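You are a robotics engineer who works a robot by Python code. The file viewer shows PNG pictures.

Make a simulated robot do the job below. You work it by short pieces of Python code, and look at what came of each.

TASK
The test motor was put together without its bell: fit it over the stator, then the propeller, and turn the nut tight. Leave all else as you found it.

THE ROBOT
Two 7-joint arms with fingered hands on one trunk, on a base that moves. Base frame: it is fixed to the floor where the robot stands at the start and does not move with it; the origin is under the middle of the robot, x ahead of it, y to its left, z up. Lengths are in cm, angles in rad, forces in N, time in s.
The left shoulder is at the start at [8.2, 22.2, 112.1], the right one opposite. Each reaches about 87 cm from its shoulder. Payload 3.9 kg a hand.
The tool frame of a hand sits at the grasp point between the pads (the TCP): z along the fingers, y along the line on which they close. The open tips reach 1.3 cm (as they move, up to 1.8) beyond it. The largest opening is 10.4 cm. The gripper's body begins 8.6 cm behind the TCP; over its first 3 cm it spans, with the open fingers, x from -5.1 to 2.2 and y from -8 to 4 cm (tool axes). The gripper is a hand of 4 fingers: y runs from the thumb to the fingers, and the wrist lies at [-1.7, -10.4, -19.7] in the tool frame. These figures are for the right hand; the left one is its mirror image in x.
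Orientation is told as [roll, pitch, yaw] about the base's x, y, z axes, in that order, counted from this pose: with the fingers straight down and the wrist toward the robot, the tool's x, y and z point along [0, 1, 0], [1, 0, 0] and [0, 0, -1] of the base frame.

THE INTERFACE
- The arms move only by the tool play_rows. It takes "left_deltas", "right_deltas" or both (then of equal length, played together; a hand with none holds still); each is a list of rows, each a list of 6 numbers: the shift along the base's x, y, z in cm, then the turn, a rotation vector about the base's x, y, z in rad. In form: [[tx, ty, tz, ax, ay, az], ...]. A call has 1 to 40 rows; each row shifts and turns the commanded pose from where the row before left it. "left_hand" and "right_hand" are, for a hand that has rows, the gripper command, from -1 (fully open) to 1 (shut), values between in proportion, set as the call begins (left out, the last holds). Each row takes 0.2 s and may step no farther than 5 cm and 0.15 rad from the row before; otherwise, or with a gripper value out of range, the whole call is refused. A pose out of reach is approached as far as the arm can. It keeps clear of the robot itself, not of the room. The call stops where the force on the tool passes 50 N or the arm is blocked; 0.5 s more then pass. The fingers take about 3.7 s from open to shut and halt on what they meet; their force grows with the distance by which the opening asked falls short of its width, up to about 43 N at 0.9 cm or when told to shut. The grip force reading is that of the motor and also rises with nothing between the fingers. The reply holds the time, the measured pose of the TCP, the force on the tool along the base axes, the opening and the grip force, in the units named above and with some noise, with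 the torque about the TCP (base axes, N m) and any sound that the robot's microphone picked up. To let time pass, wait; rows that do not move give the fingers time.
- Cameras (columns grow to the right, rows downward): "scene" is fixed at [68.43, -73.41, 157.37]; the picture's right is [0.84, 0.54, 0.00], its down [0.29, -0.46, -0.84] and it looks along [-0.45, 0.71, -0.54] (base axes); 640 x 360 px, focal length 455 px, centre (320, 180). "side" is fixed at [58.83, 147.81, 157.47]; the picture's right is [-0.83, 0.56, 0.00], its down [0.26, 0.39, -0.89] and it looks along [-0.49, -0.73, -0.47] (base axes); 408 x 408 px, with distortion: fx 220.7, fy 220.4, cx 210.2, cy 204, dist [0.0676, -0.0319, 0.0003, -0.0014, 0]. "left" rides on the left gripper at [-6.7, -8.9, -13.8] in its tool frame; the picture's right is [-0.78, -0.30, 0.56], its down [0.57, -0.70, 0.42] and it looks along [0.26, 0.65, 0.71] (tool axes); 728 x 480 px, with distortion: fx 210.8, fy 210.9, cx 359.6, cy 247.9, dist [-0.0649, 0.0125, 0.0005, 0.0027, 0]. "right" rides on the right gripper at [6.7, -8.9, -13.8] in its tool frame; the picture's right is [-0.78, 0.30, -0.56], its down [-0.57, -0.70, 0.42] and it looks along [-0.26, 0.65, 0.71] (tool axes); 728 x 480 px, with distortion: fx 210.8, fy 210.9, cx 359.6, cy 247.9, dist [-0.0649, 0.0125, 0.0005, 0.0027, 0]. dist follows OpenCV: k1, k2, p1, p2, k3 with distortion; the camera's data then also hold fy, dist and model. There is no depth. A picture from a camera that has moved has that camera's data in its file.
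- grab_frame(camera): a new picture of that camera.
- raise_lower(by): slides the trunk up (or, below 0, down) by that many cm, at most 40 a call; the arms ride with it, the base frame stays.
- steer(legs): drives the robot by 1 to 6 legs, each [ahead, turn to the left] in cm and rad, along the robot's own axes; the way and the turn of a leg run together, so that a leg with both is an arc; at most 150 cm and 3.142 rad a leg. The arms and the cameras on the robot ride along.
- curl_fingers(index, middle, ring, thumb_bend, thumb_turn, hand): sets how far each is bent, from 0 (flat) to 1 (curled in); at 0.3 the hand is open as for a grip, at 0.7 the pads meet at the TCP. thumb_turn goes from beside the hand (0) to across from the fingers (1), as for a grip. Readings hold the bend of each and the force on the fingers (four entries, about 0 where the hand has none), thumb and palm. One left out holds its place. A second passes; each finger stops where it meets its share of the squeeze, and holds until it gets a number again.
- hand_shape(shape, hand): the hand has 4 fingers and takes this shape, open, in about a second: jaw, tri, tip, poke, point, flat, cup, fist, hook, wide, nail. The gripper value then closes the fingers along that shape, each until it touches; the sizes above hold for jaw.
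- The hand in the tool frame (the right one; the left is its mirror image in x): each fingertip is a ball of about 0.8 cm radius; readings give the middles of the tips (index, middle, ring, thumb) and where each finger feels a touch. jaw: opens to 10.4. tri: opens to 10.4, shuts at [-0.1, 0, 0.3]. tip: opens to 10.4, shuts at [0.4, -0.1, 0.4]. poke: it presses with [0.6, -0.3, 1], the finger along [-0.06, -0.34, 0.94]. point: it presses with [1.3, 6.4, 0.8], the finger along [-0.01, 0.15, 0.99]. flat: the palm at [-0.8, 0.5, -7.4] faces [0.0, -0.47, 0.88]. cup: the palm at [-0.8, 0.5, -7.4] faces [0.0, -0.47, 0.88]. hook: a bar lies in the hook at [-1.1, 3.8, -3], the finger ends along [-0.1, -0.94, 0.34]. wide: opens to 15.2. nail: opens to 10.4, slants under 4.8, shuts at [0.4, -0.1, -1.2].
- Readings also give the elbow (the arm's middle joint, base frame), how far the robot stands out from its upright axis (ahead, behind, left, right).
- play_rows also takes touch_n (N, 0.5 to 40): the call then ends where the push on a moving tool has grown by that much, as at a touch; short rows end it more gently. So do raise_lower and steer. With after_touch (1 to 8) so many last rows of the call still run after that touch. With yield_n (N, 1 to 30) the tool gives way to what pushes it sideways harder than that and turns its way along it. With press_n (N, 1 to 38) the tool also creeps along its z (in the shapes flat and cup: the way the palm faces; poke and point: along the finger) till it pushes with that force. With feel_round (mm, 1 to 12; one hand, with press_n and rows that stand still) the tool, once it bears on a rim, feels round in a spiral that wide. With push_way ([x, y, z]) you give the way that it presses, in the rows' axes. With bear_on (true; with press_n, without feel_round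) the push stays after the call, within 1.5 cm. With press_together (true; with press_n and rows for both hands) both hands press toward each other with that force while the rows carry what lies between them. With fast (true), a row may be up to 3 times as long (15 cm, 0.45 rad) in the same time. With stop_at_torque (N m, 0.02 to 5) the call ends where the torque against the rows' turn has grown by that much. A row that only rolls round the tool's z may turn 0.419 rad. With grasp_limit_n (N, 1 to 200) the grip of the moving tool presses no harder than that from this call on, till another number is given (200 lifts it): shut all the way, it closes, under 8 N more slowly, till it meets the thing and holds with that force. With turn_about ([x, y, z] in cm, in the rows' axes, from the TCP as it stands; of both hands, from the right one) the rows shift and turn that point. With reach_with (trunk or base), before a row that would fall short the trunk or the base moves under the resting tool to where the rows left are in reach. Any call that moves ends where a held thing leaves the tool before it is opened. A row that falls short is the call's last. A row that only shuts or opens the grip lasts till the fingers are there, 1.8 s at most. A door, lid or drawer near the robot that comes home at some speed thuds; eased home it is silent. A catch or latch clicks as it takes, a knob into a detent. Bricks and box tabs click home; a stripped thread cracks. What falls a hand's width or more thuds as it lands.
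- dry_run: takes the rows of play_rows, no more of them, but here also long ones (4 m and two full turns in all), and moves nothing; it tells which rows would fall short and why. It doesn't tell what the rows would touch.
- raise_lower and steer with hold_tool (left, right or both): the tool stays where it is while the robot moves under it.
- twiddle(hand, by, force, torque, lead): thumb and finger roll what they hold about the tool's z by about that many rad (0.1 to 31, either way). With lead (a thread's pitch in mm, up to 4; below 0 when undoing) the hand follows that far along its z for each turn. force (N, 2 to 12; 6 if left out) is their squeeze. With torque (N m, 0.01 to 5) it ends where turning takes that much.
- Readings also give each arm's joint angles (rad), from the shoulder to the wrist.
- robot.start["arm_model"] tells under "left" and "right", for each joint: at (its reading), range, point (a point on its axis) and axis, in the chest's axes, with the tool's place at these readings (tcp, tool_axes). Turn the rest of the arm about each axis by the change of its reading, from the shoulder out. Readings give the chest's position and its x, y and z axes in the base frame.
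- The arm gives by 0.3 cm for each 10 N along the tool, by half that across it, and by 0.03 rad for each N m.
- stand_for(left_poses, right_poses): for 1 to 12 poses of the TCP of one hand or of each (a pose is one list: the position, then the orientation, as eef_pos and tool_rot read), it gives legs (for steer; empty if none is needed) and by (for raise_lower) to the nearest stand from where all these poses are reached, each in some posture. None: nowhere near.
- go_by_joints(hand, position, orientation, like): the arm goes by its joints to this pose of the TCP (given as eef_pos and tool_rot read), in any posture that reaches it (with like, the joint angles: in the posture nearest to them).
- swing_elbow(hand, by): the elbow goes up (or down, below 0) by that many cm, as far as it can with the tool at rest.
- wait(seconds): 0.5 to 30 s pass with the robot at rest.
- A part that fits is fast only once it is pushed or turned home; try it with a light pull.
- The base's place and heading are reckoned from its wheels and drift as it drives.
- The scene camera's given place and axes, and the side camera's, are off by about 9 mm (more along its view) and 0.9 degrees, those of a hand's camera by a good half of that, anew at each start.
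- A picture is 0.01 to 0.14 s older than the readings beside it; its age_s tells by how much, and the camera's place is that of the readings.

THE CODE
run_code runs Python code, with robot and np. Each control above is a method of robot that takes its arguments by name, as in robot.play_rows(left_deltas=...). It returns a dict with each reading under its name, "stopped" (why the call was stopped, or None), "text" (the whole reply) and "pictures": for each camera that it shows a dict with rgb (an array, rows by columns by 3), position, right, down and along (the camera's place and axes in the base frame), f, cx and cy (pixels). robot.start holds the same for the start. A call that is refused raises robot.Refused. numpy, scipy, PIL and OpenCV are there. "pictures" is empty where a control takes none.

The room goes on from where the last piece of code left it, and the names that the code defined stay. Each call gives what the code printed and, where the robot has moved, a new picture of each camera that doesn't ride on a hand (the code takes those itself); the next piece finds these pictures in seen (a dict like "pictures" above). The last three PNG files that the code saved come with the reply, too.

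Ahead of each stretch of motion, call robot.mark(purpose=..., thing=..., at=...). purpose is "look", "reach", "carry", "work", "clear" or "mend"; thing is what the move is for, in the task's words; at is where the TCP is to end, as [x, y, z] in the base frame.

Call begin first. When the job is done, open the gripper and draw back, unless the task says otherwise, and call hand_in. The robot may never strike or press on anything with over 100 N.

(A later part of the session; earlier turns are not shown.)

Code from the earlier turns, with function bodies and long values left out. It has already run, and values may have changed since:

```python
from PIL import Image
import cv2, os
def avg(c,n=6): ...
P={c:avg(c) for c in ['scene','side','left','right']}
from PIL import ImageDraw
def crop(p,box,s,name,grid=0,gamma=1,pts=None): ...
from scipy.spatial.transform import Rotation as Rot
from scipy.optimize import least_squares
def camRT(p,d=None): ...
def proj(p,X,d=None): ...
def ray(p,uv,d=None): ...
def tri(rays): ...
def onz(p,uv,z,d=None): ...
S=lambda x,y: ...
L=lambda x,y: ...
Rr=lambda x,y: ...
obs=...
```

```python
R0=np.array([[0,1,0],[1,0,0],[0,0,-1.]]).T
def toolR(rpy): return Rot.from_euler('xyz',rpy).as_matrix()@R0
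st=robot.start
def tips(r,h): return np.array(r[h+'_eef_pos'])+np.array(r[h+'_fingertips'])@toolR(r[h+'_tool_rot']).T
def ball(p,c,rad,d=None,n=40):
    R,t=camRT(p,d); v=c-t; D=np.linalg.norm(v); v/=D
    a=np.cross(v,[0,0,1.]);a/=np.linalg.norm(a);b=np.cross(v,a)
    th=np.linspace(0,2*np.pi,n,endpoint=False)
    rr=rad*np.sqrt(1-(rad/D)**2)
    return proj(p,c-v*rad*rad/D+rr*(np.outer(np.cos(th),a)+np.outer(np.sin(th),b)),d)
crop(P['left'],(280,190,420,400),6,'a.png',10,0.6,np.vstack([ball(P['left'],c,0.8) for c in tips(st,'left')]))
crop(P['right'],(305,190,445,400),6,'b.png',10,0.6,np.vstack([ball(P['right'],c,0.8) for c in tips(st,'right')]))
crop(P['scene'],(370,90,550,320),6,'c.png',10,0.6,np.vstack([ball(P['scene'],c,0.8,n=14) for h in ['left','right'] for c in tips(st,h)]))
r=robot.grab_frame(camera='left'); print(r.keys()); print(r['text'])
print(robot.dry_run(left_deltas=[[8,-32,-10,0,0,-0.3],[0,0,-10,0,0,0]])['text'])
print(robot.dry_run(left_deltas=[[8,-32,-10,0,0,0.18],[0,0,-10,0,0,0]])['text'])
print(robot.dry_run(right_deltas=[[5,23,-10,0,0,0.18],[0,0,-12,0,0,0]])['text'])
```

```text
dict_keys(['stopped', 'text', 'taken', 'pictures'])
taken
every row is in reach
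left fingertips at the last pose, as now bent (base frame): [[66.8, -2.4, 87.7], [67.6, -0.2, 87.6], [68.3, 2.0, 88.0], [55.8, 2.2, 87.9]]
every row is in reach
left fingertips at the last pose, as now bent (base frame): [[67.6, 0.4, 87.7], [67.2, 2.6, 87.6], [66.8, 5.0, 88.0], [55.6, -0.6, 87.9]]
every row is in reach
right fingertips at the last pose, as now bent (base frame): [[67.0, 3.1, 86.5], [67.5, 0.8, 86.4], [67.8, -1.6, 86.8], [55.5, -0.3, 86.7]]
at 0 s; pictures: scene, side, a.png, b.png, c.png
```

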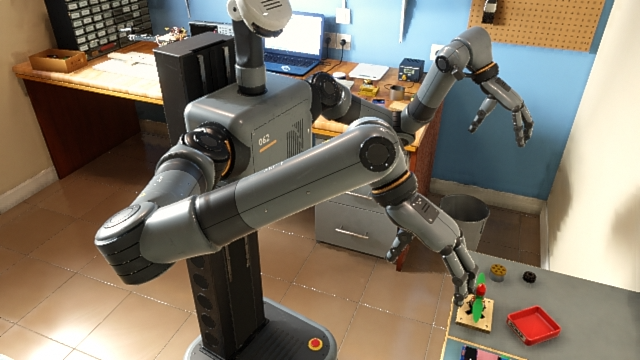

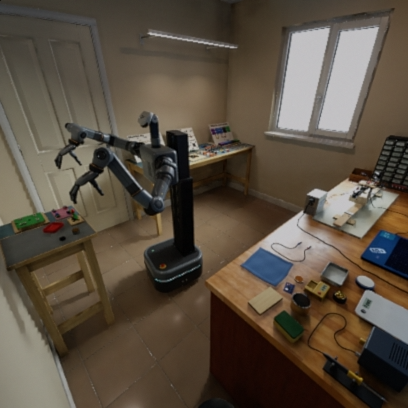

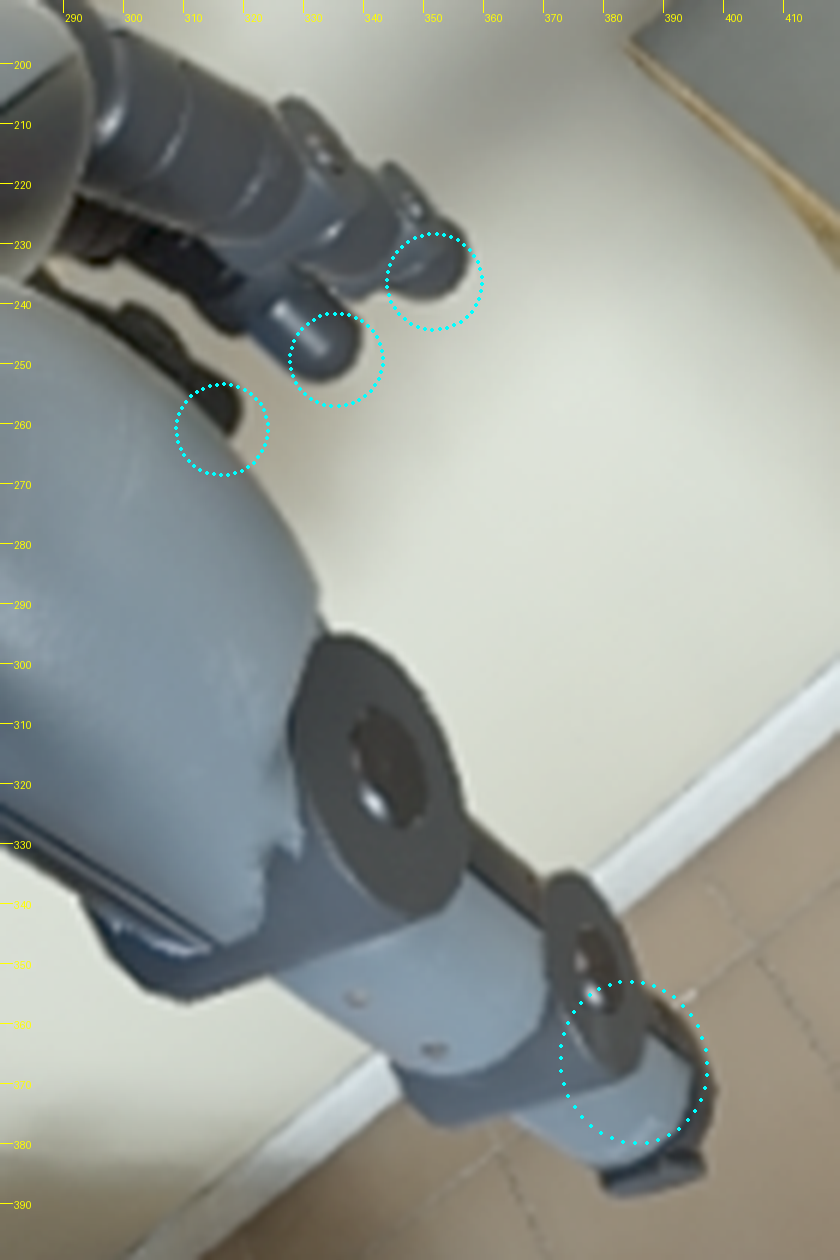

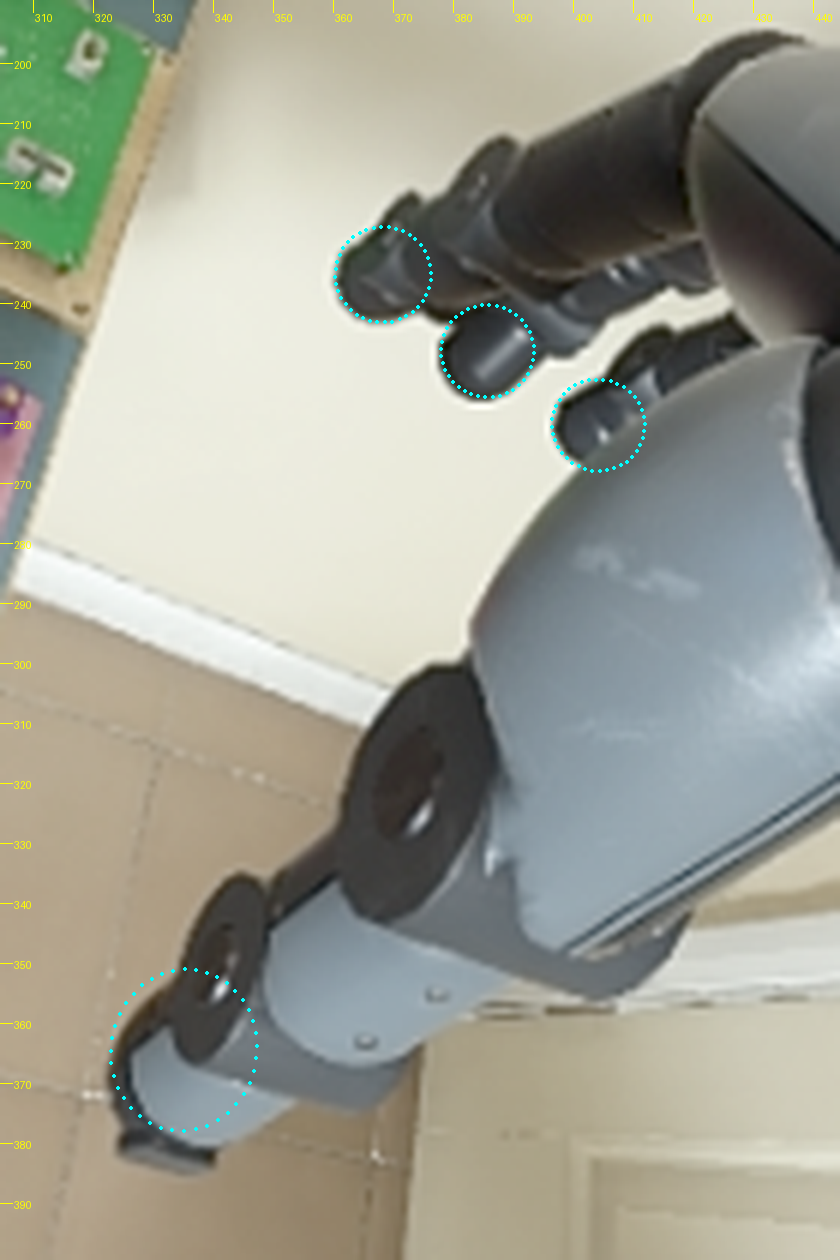

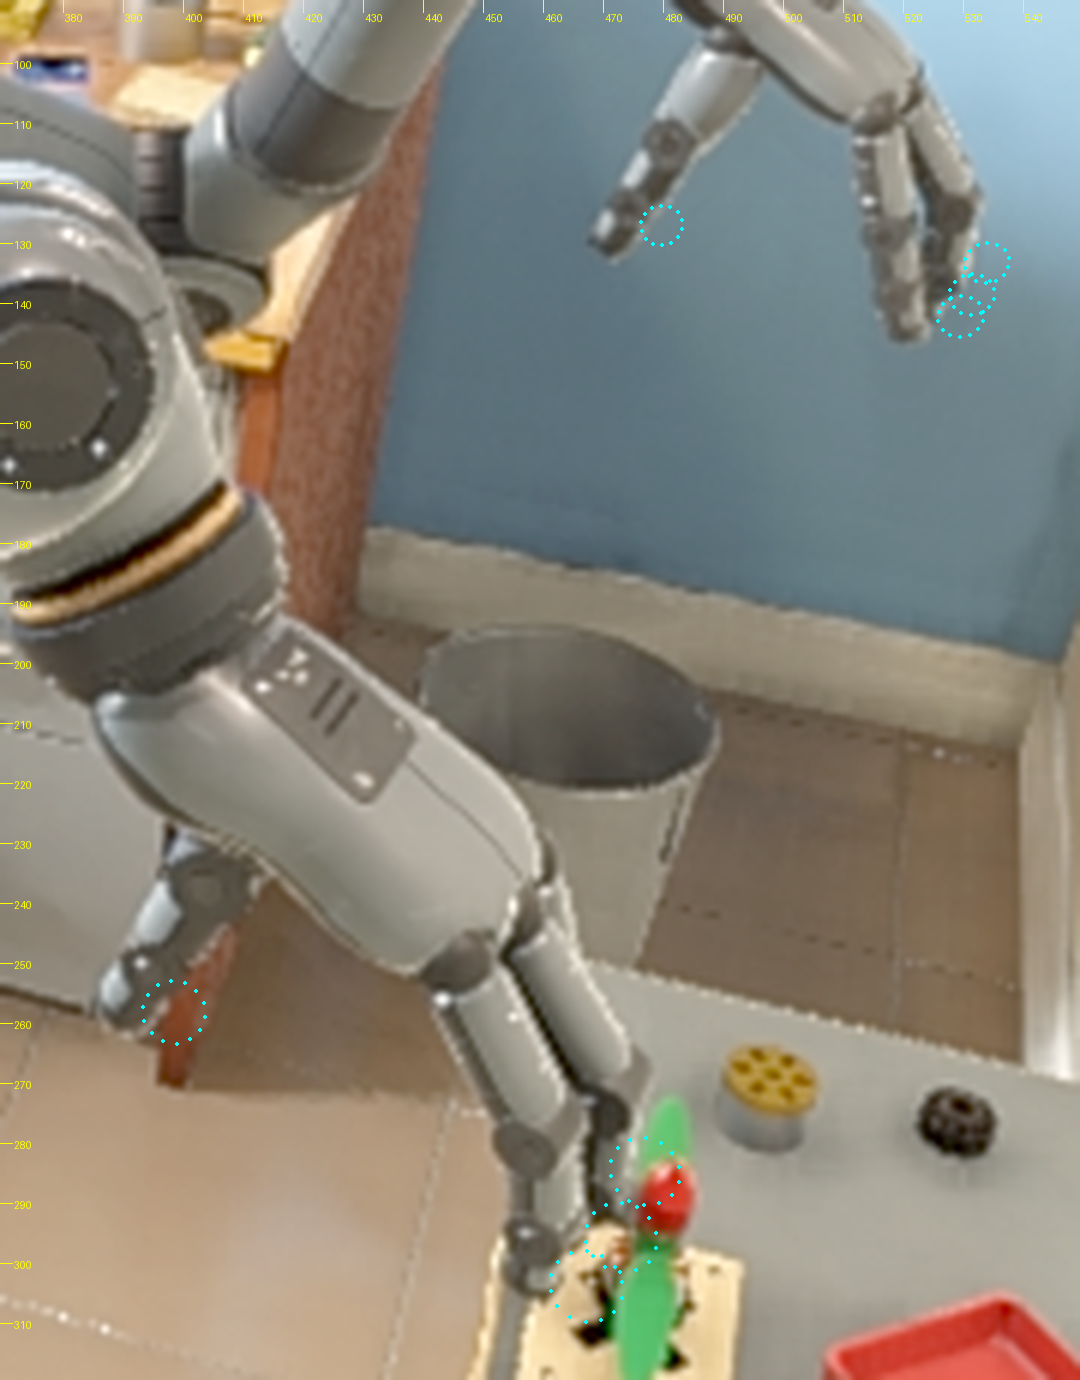

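```python
for i in range(4):
    p=robot.grab_frame(camera='left')['pictures']['left']; print(p['position'],p['right'],p['rgb'][100,100],p['age_s'])
views={'scene':('scene',P['scene']),'left':('left',P['left']),'right':('right',P['right'])}
known=[] # (view, X, uv, sigma)
tl=tips(st,'left');tr=tips(st,'right')
for X,q,s in zip(tl,[(422,255),(317,336),(198,402),(644,1076)],[.7,.7,1,1.5]): known.append(('left',X,(q[0]/6+279.5,q[1]/6+189.5),s))
for X,q,s in zip(tr,[(380,275),(484,355),(597,422),(184,1052)],[.7,.7,1,1.5]): known.append(('right',X,(q[0]/6+304.5,q[1]/6+189.5),s))
known+= [('scene',tl[3],(471.3,130),1),('scene',tl[0],(520.5,142.8),1),('scene',tr[3],(390.8,257.3),1),('scene',tr[2],(458.7,299.8),1)]
obs['b1']={'left':(469/6+469.5,451/6+59.5),'right':(404/7+199.5,427/7+149.5)}
obs['b2']={'left':(847/6+469.5,103/6+59.5),'right':(829/7+199.5,641/7+149.5)}
obs['chip']={'left':(420/6+469.5,223/6+59.5),'right':(713/7+199.5,361/7+149.5)}
obs['pink']={'left':(614/6+469.5,495/6+59.5),'right':(339/7+199.5,543/7+149.5)}
obs['tape']={'left':(1132/6+469.5,668/6+59.5),'right':(72/7+199.5,897/7+149.5),'scene':(160/9+429.5,418/9+289.5)}
cams=['scene','left','right']
sig={'apex':2,'tipL':1.5,'tipR':1.5}
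def BA(verbose=True):
    global D,XX,DV
    names=[k for k in obs if len(obs[k])>1]; vn=[v for v in views if views[v][0]!='scene']
    X0=[tri([ray(views[v][1],uv) for v,uv in obs[k].items()])[0] for k in names]
    x0=np.concatenate([np.zeros(18+6*len(vn)),np.ravel(X0)])
    def un(x):
        D={c:x[6*i:6*i+6] for i,c in enumerate(cams)}
        E={v:x[18+6*i:24+6*i] for i,v in enumerate(vn)}
        DV={v:D[views[v][0]]+E.get(v,0) for v in views}
        return D,E,DV,dict(zip(names,x[18+6*len(vn):].reshape(-1,3)))
    def res(x):
        D,E,DV,X=un(x); o=[]
        for c in cams: o.append(D[c]/(np.array([.6,.6,1,.011,.011,.011]) if c=='scene' else np.array([.35,.35,.5,.006,.006,.006])))
        for v in vn: o.append(E[v]/np.array([.04,.04,.04,.001,.001,.001]))
        for v in views:
            ks=[k for k in names if v in obs[k]]
            if ks: o.append(((proj(views[v][1],np.array([X[k] for k in ks]),DV[v])-np.array([obs[k][v] for k in ks]))/np.array([sig.get(k,.5) for k in ks])[:,None]).ravel())
        for v,Y,uv,s in known: o.append((proj(views[v][1],Y,D[views[v][0]])[0]-uv)/s)
        for pre in ['c_','s_']:
            z=np.array([X[k][2] for k in names if k.startswith(pre)]); o.append((z-z.mean())/0.03)
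        return np.concatenate(o)
    s=least_squares(res,x0,loss='soft_l1',f_scale=2)
    D,E,DV,XX=un(s.x)
    C=np.linalg.inv(s.jac.T@s.jac); sd=np.sqrt(np.diag(C))[18+6*len(vn):].reshape(-1,3)
    if verbose:
        print('cost',s.cost,len(s.fun)-len(x0))
        for c in cams: print(c,D[c][:3],np.degrees(D[c][3:]))
        for k,e in zip(names,sd): print(k,XX[k],e,{v:round(float(np.linalg.norm(proj(views[v][1],XX[k],DV[v])[0]-uv)),1) for v,uv in obs[k].items()})
        print([round(float(np.linalg.norm(proj(views[v][1],Y,D[views[v][0]])[0]-uv)),1) for v,Y,uv,s in known])
BA()
```

```text
[ 44.72  25.86 121.69] [-0.295 -0.776 -0.557] [199 206 193] 0.037
[ 44.72  25.86 121.69] [-0.295 -0.776 -0.557] [194 201 190] 0.037
[ 44.72  25.86 121.69] [-0.295 -0.776 -0.557] [197 203 190] 0.037
[ 44.72  25.86 121.69] [-0.295 -0.776 -0.557] [207 215 202] 0.037
cost 14.62630596483741 66
scene [ 0.245  0.617 -1.147] [-0.49  -0.584 -0.12 ]
left [0.105 0.355 0.98 ] [ 0.112 -0.144  0.279]
right [-0.036 -0.178  0.055] [ 0.463 -0.222 -0.032]
bell [63.392 15.485 82.506] [0.148 0.124 0.23 ] {'scene': 0.2, 'left': 0.1, 'right': 0.1}
burnt [70.06  18.592 81.735] [0.174 0.134 0.256] {'scene': 0.3, 'left': 0.1, 'right': 0.2}
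s_nr [60.243 -2.723 81.183] [0.143 0.123 0.22 ] {'scene': 0.2, 'left': 0.2, 'right': 0.1}
s_nl [58.944  4.367 81.178] [0.14  0.126 0.219] {'left': 0.1, 'right': 0.1}
s_fl [64.041  5.336 81.18 ] [0.157 0.129 0.22 ] {'scene': 0.0, 'left': 0.0}
c_nr [59.557 -3.803 81.02 ] [0.144 0.126 0.22 ] {'scene': 0.8, 'left': 0.4, 'right': 0.2}
c_nl [57.97   5.129 81.013] [0.139 0.128 0.219] {'left': 0.2, 'right': 0.4}
c_fl [64.782  6.408 81.024] [0.154 0.123 0.22 ] {'scene': 0.5, 'left': 0.3, 'right': 0.1}
c_fr [66.437 -2.449 81.018] [0.166 0.129 0.221] {'scene': 0.1, 'right': 0.1}
apex [62.202  1.287 89.275] [0.207 0.194 0.305] {'scene': 0.4, 'left': 0.0, 'right': 0.3}
tipL [60.831  8.82  85.413] [0.182 0.178 0.298] {'scene': 0.4, 'left': 0.6, 'right': 0.4}
tipR [63.569 -6.252 85.507] [0.191 0.178 0.287] {'scene': 0.3, 'left': 0.2, 'right': 0.2}
b1 [76.064 -5.593 80.866] [0.221 0.134 0.309] {'left': 0.1, 'right': 0.1}
b2 [ 78.709 -20.503  81.092] [0.278 0.2   0.384] {'left': 0.1, 'right': 0.1}
chip [ 84.883 -11.668  82.279] [0.298 0.165 0.354] {'left': 0.1, 'right': 0.2}
pink [71.686 -6.497 80.341] [0.198 0.131 0.301] {'left': 0.1, 'right': 0.1}
tape [59.161 -7.578 79.948] [0.148 0.127 0.252] {'left': 0.3, 'right': 0.3, 'scene': 0.2}
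[0.3, 0.5, 1.2, 2.7, 0.1, 0.7, 0.6, 0.4, 1.2, 0.9, 0.7, 1.1]
at 0 s; pictures: none, as the robot has not moved
```

```python
last=dict(st)
def show(r,h):
    print('t',r['t'],'stopped',r['stopped'])
    for k in ['eef_pos','tool_rot','wrist_force','moment','gripper_width','gripper_force','finger forces','fingertips','joint angles','elbow']: print(' ',h,k,r.get(h+'_'+k))
    base=set(st.keys())
    for k in r:
        if k not in base: print('  extra',k,r[k])
    print('  chest',r['chest position'])
cmd={h:(np.array(st[h+'_eef_pos'],float),Rot.identity()) for h in ['left','right']}
def mkrows(h,pos,rpy=None,n=None,via=None,speed=2.5,ease=True):
    p0,r0=cmd[h]; pos=np.array(pos,float)
    r1=r0 if rpy is None else Rot.from_euler('xyz',rpy)
    rv=(r1*r0.inv()).as_rotvec()
    ctrl=[p0]+([np.array(v,float) for v in via] if via else [])+[pos]
    from math import comb
    u=np.linspace(0,1,400); m=len(ctrl)-1
    C=sum(comb(m,i)*np.outer(u**i*(1-u)**(m-i),c) for i,c in enumerate(ctrl))
    sl=np.r_[0,np.cumsum(np.linalg.norm(np.diff(C,axis=0),axis=1))]+u*1e-9
    if n is None: n=int(min(40,max(2,np.ceil(sl[-1]/speed),np.ceil(np.linalg.norm(rv)/0.08))))
    s=np.linspace(0,1,n+1)
    if ease: s=s*s*(3-2*s)
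    pts=np.stack([np.interp(s*sl[-1],sl,C[:,i]) for i in range(3)],1)
    rows=np.hstack([np.diff(pts,axis=0),np.outer(np.diff(s),rv)])
    return rows.tolist(),(pos,r1)
G=lambda w:float(1-2*w/10.4)
def move(h,pos,rpy=None,n=None,via=None,grip=None,speed=2.5,ease=True,hold=0,quiet=False,**kw):
    global last
    rows,new=mkrows(h,pos,rpy,n,via,speed,ease)
    rows+= [[0]*6]*hold
    a={h+'_deltas':rows}
    if grip is not None: a[h+'_hand']=grip
    r=robot.play_rows(**a,**kw); last=r
    cmd[h]=new
    if r['stopped'] or 'press_n' in kw or 'yield_n' in kw: cmd[h]=(np.array(r[h+'_eef_pos'],float),new[1])
    if not quiet: show(r,h)
    return r
robot.mark(purpose='reach',thing='nut',at=[62.3,1.7,87.6])
r=robot.hand_shape(shape='tip',hand='left'); show(r,'left')
r=move('left',[60,14,99],[0,0,-0.2],grip=G(5.5)); print(r['pictures'].keys())
L1=avg('left'); rL1=r
crop(L1,(0,0,728,480),2,'a.png',20,0.7,np.vstack([ball(L1,c,0.8,D['left']) for c in tips(r,'left')]+[proj(L1,np.array(list(XX.values())),D['left'])]))
```

```text
t 0.9 stopped None
  left eef_pos [53.51, 32.6, 107.81]
  left tool_rot [0.001, -0.001, -0.001]
  left wrist_force [-0.3, 0.9, -0.4]
  left moment [0.01, -0.03, 0.0]
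  left gripper_width 9.8
  left gripper_force 0.0
  left finger forces [0.0, 0.0, 0.0, 0.0, 0.0, 0.0]
  left fingertips [[-1.14, 5.75, 0.23], [1.06, -0.32, -4.11], [2.98, -0.77, -4.93], [0.03, -5.93, 0.09]]
  left joint angles [0.616, 0.801, 0.133, 2.129, 0.84, -2.009, 0.48]
  left elbow [25.12, 41.31, 98.03]
  chest [-0.02, 0.11, 111.69]
t 3.2 stopped None
  left eef_pos [59.97, 13.91, 99.22]
  left tool_rot [0.002, 0.001, -0.2]
  left wrist_force [0.6, 0.3, -0.7]
  left moment [-0.01, -0.02, -0.03]
  left gripper_width 5.42
  left gripper_force 0.1
  left finger forces [0.0, 0.0, 0.1, 0.0, 0.0, 0.1]
  left fingertips [[-1.01, 3.47, 0.45], [1.07, -0.35, -4.55], [3.0, -0.79, -5.39], [0.02, -3.6, 0.32]]
  left joint angles [0.799, 0.784, -0.49, 2.023, 0.787, -1.635, 0.723]
  left elbow [28.94, 38.4, 99.91]
  extra left joints allow a turn about the tool's z of [3.491, -2.793]
  chest [0.07, 0.0, 111.64]
dict_keys([])
at 3 s; pictures: scene, side, a.png
```

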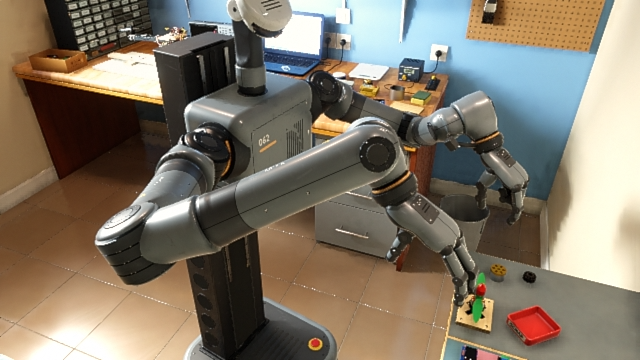

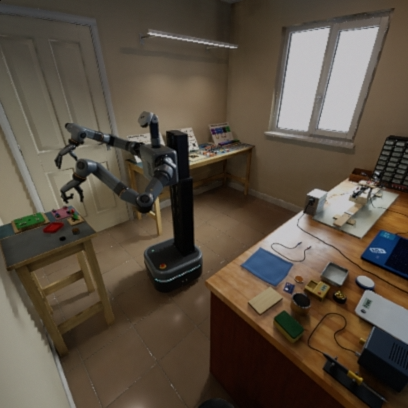

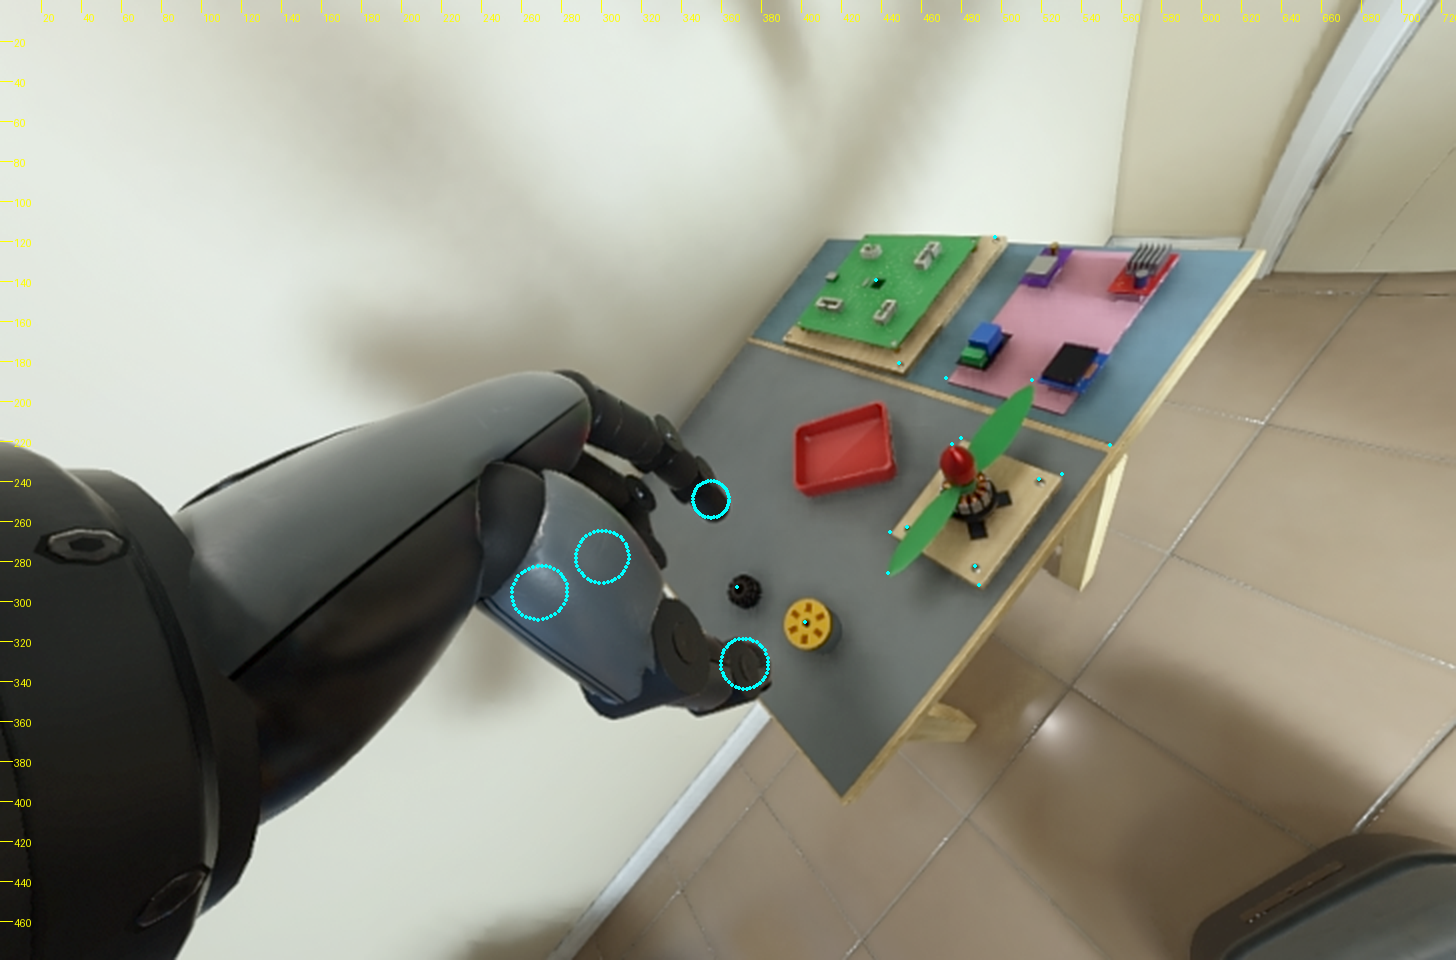

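```python
crop(L1,(430,180,550,300),9,'a.png',10,0.7)
crop(L1,(330,230,430,350),9,'b.png',10,0.6)
crop(L1,(400,110,570,235),7,'c.png',10,0.7)
```

```text
at 3 s; pictures: a.png, b.png, c.png
```

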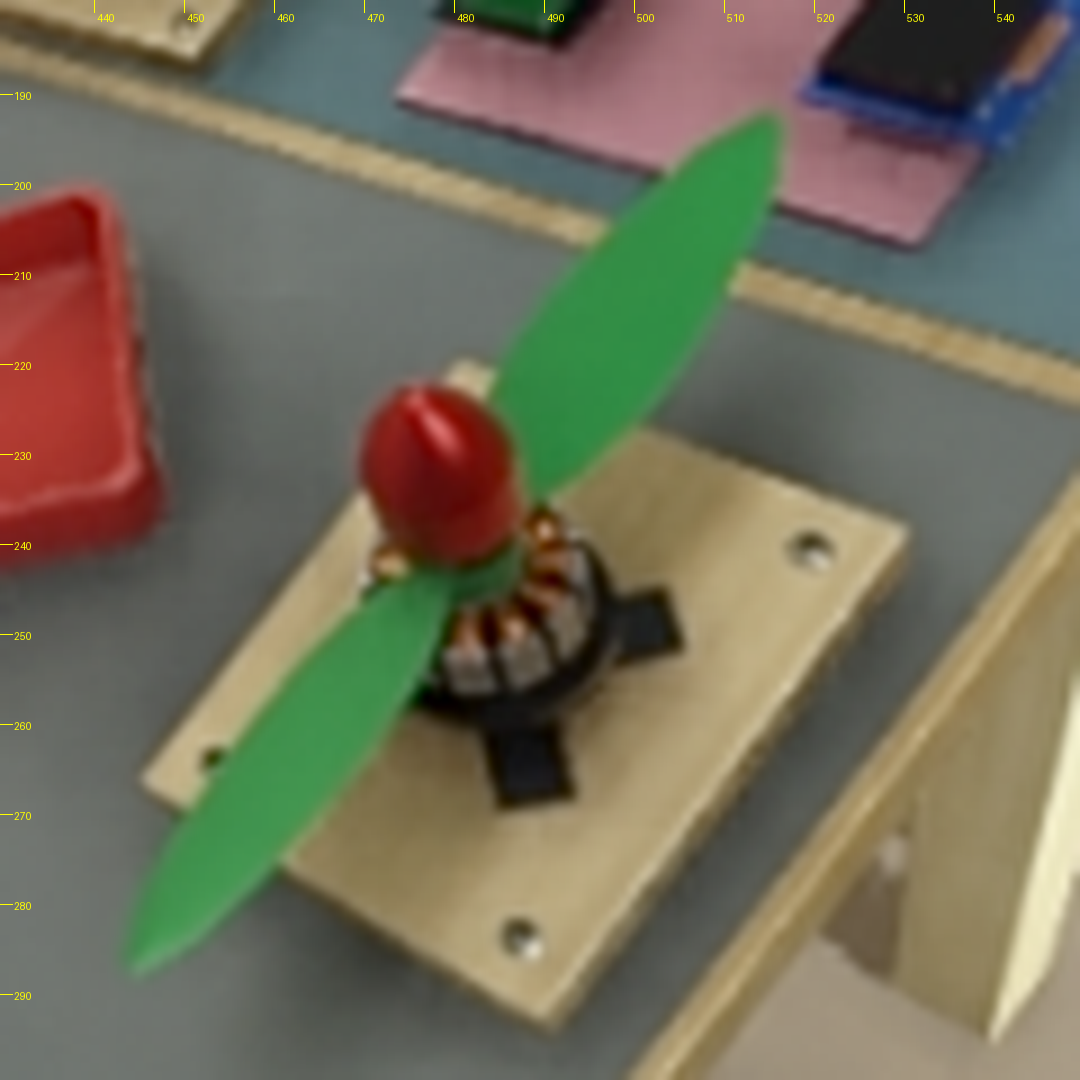

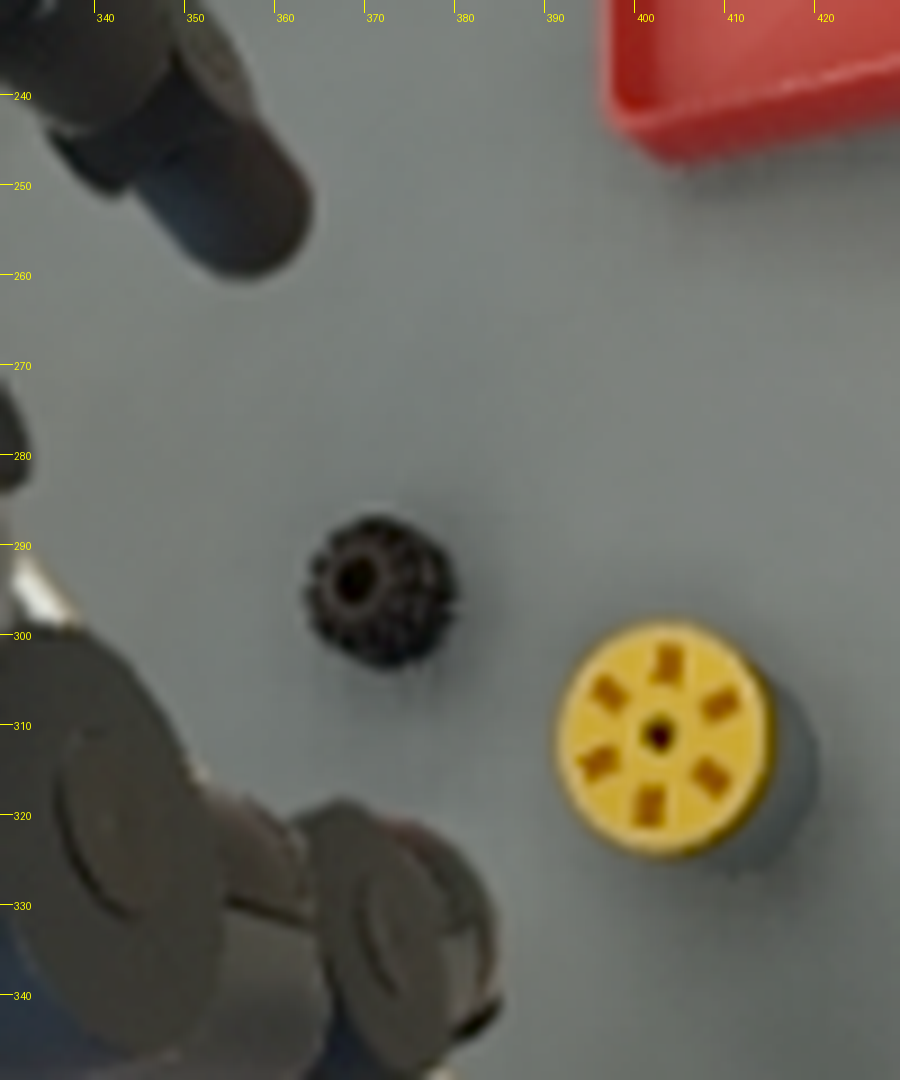

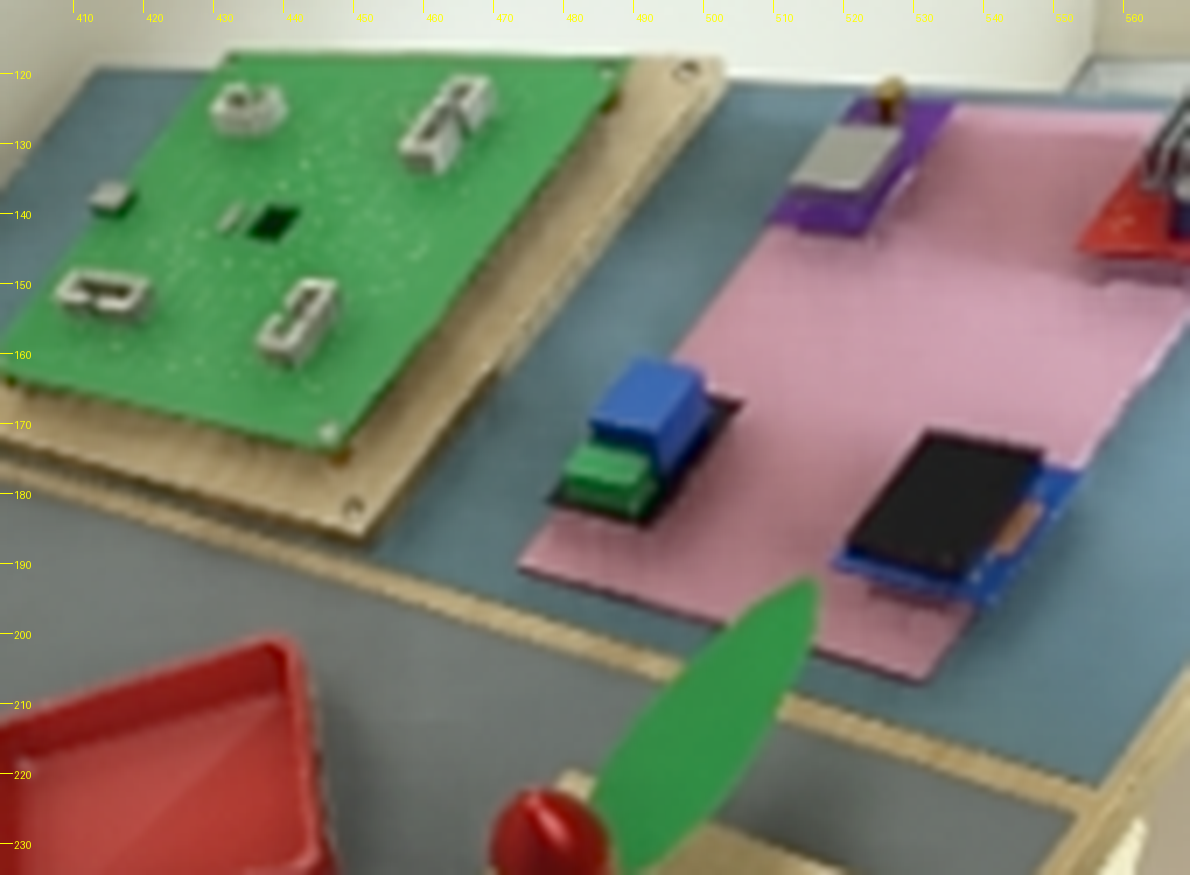

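```python
def addv(v,box0,s,d):
    for k,q in d.items(): obs.setdefault(k,{})[v]=(q[0]/s+box0[0]-.5,q[1]/s+box0[1]-.5)
views['L1']=('left',L1)
addv('L1',(430,180),9,{'s_nr':(811,551),'s_nl':(522,937),'c_nr':(912,527),'c_nl':(548,1022),'c_fl':(138,780),'c_fr':(462,357),'tipL':(130,970),'tipR':(774,112),'apex':(418,388)})
addv('L1',(330,230),9,{'bell':(659,735),'burnt':(356,580)})
addv('L1',(400,110),7,{'b1':(353,507),'b2':(685,70),'chip':(273,223),'pink':(517,566),'tape':(1087,803)})
known.append(('L1',tips(rL1,'left')[0],(240/9+329.5,207/9+229.5),1))
BA()
def circ(c,r,z,n=40):
    th=np.linspace(0,2*np.pi,n,endpoint=False); return np.stack([c[0]+r*np.cos(th),c[1]+r*np.sin(th),np.full(n,z)],1)
M=np.mean([XX[k] for k in ['c_nr','c_nl','c_fl','c_fr']],0); print(M)
def around(p,d,X,w,s,name=None,model=None,gamma=0.7,px=None):
    u=proj(p,X,d)[0].round().astype(int)
    box=(u[0]-w,u[1]-w,u[0]+w,u[1]+w)
    pts=None if model is None else proj(p,model,d)
    if px is not None: pts=px if pts is None else np.vstack([pts,px])
    crop(p,box,s,name or '/tmp/t.png',10,gamma,pts)
    print(name,'box',box[0],box[1],'s',s)
    return Image.open(name or '/tmp/t.png').copy()
def side(ims,name):
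    W=sum(i.width for i in ims); o=Image.new('RGB',(W,max(i.height for i in ims))); x=0
    for i in ims: o.paste(i,(x,0)); x+=i.width
    o.save(name)
mod=np.vstack([circ(M,1.1,M[2]+4.9),circ(M,1.1,M[2]+6.4),circ(M,0.95,M[2]+3.9),circ(M,1.9,M[2]+0.8)])
side([around(views[v][1],DV[v],M+[0,0,4.5],28,10,model=mod) for v in ['L1','left','right']],'a.png')
B=XX['bell']; mod=np.vstack([circ(B,1.9,B[2]),circ(B,1.9,M[2]-1)])
side([around(views[v][1],DV[v],B-[0,0,1],25,10,model=mod) for v in ['L1','scene','right']],'b.png')
```

```text
cost 23.992627567136566 100
scene [ 0.264  0.525 -1.377] [-0.473 -0.533 -0.251]
left [0.128 0.269 0.947] [ 0.263 -0.01   0.087]
right [-0.009 -0.299  0.042] [ 0.799 -0.124 -0.027]
bell [63.373 15.579 82.334] [0.133 0.1   0.191] {'scene': 0.2, 'left': 0.1, 'right': 0.1, 'L1': 0.1}
burnt [70.072 18.687 81.527] [0.157 0.115 0.208] {'scene': 0.3, 'left': 0.1, 'right': 0.1, 'L1': 0.0}
s_nr [60.184 -2.63  80.962] [0.125 0.093 0.181] {'scene': 0.2, 'left': 0.1, 'right': 0.1, 'L1': 0.2}
s_nl [58.893  4.463 80.962] [0.123 0.092 0.181] {'left': 0.1, 'right': 0.0, 'L1': 0.0}
s_fl [64.009  5.421 80.962] [0.145 0.111 0.181] {'scene': 0.0, 'left': 0.0}
c_nr [59.499 -3.722 80.819] [0.124 0.095 0.18 ] {'scene': 0.8, 'left': 0.4, 'right': 0.1, 'L1': 0.0}
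c_nl [57.879  5.193 80.817] [0.122 0.095 0.18 ] {'left': 0.6, 'right': 0.1, 'L1': 0.6}
c_fl [64.77   6.489 80.828] [0.137 0.094 0.18 ] {'scene': 0.4, 'left': 0.4, 'right': 0.1, 'L1': 0.3}
c_fr [66.387 -2.438 80.824] [0.143 0.095 0.18 ] {'scene': 0.1, 'right': 0.2, 'L1': 0.2}
apex [62.19   1.341 89.137] [0.182 0.156 0.276] {'scene': 0.5, 'left': 0.3, 'right': 0.3, 'L1': 0.3}
tipL [60.797  8.905 85.256] [0.16  0.137 0.269] {'scene': 0.4, 'left': 0.6, 'right': 0.4, 'L1': 0.1}
tipR [63.536 -6.16  85.262] [0.168 0.153 0.253] {'scene': 0.4, 'left': 0.4, 'right': 0.5, 'L1': 0.6}
b1 [76.101 -5.588 80.538] [0.195 0.112 0.257] {'left': 0.2, 'right': 0.1, 'L1': 0.2}
b2 [ 78.8   -20.582  80.614] [0.241 0.181 0.315] {'left': 0.1, 'right': 0.1, 'L1': 0.2}
chip [ 84.972 -11.707  81.813] [0.263 0.148 0.297] {'left': 0.1, 'right': 0.4, 'L1': 0.3}
pink [71.686 -6.456 79.978] [0.174 0.108 0.25 ] {'left': 0.3, 'right': 0.1, 'L1': 0.3}
tape [59.088 -7.484 79.669] [0.129 0.1   0.208] {'left': 0.2, 'right': 0.5, 'scene': 0.3, 'L1': 0.4}
[0.4, 0.9, 1.7, 2.3, 0.2, 0.8, 0.5, 0.5, 1.2, 0.8, 0.8, 0.9, 3.0]
[62.134  1.38  80.822]
None box 453 211 s 10
None box 558 146 s 10
None box 145 193 s 10
None box 380 288 s 10
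None box 472 246 s 10
None box 74 152 s 10
at 3 s; pictures: a.png, t.png, b.png
```

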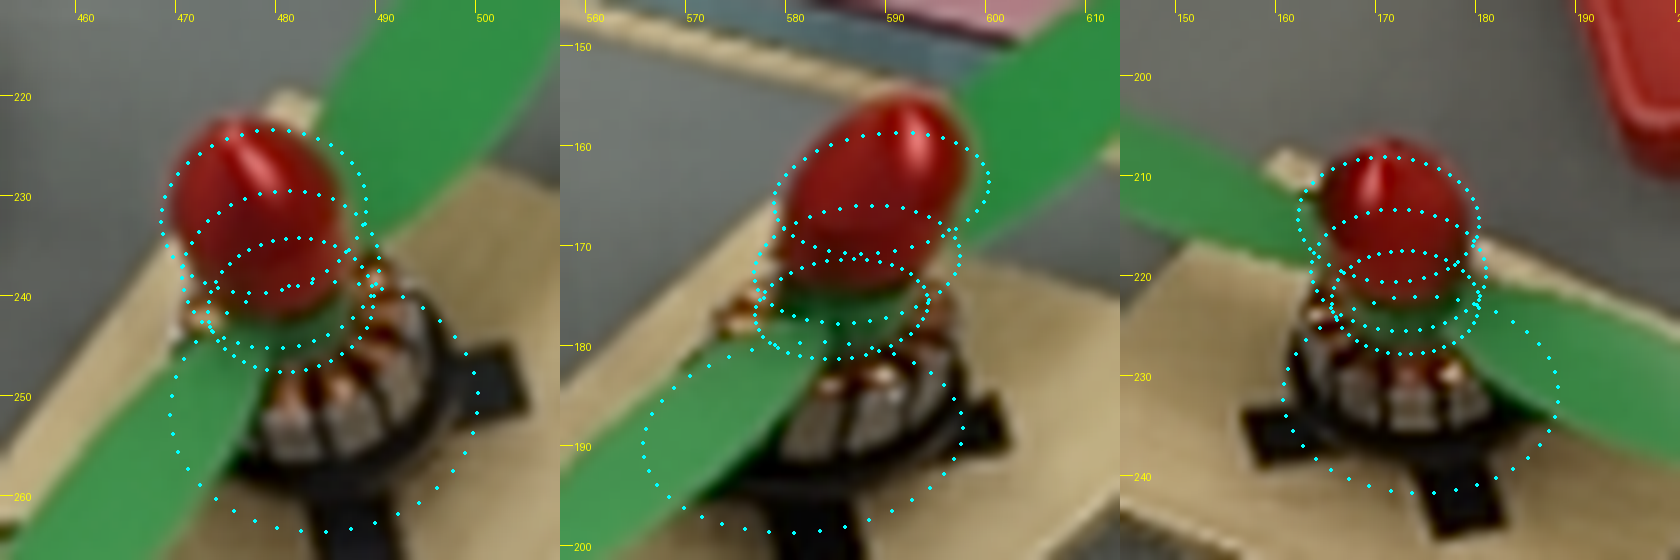

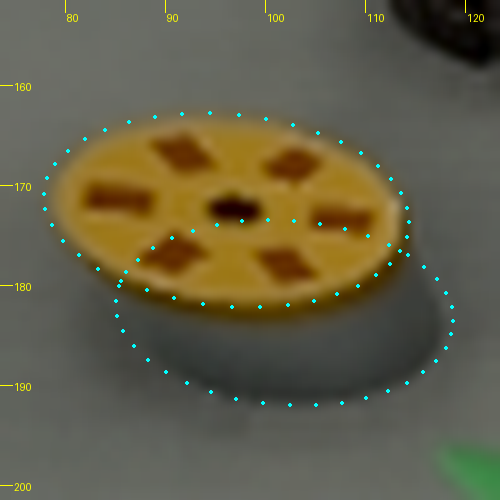

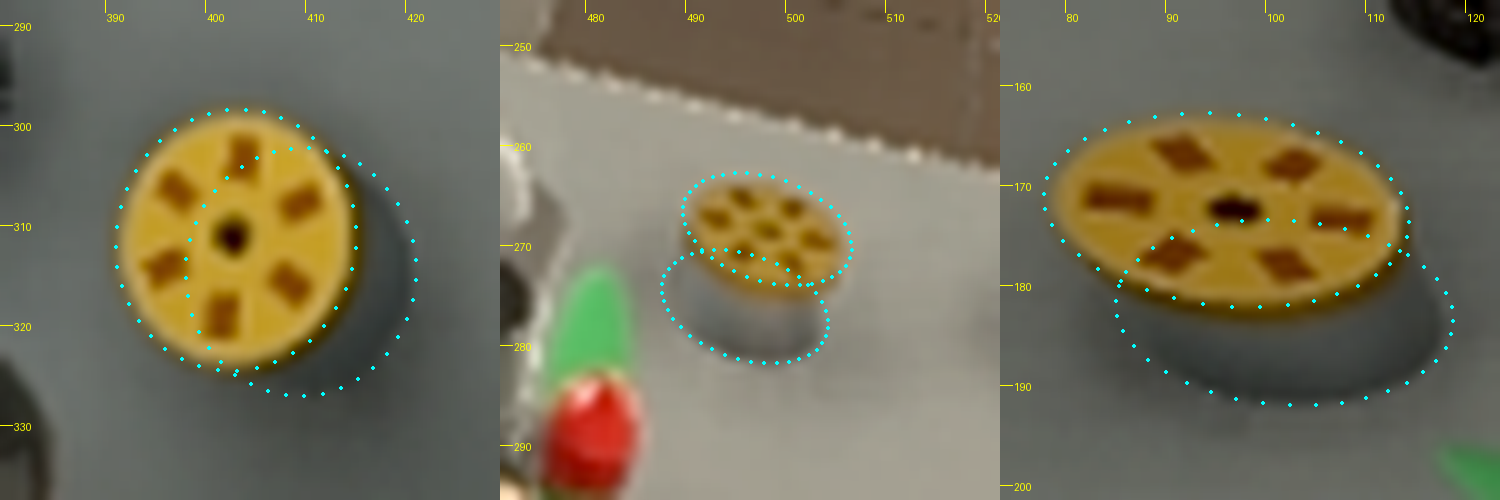

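```python
def tcp_for(X,rpy,off): return np.array(X,float)-toolR(rpy)@np.array(off,float)
YL=[0,0,-0.3]
offN=[-0.43,-0.07,0.4]
r=move('left',tcp_for([M[0],M[1],91.5],YL,offN),YL,via=[[62,3,97.5]],grip=G(4.0),speed=2)
L2=avg('left'); rL2=r; views['L2']=('left',L2)
around(L2,D['left'],M+[0,0,3],65,9,'a.png',model=np.array(list(XX.values())),px=np.vstack([ball(L2,c,0.8,D['left'],n=24) for c in tips(r,'left')[[0,3]]]),gamma=0.6)
crop(L2,(250,110,560,400),4,'b.png',20,0.7,proj(L2,np.array(list(XX.values())),D['left']))
R2=avg('right')
around(R2,D['right'],M+[0,0,7],60,9,'c.png',model=np.array(list(XX.values())),px=np.vstack([ball(R2,c,0.8,D['right'],n=24) for c in tips(r,'left')[[0,3]]]),gamma=0.6)
```

```text
t 5.2 stopped None
  left eef_pos [62.39, 1.49, 91.96]
  left tool_rot [-0.001, 0.003, -0.298]
  left wrist_force [-0.2, 0.3, -0.1]
  left moment [-0.01, 0.03, 0.01]
  left gripper_width 3.82
  left gripper_force 0.1
  left finger forces [0.0, 0.0, 0.0, 0.0, 0.1, 0.0]
  left fingertips [[-0.97, 2.7, 0.33], [1.14, -0.41, -4.61], [3.0, -0.79, -5.39], [0.12, -2.89, 0.29]]
  left joint angles [0.901, 0.534, -0.764, 1.792, 0.613, -1.477, 0.775]
  left elbow [32.45, 31.42, 98.46]
  extra left joints allow a turn about the tool's z of [2.094, -1.047]
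  chest [0.08, 0.01, 111.64]
a.png box 337 245 s 9
c.png box 111 152 s 9
at 5 s; pictures: scene, side, a.png, b.png, c.png
```

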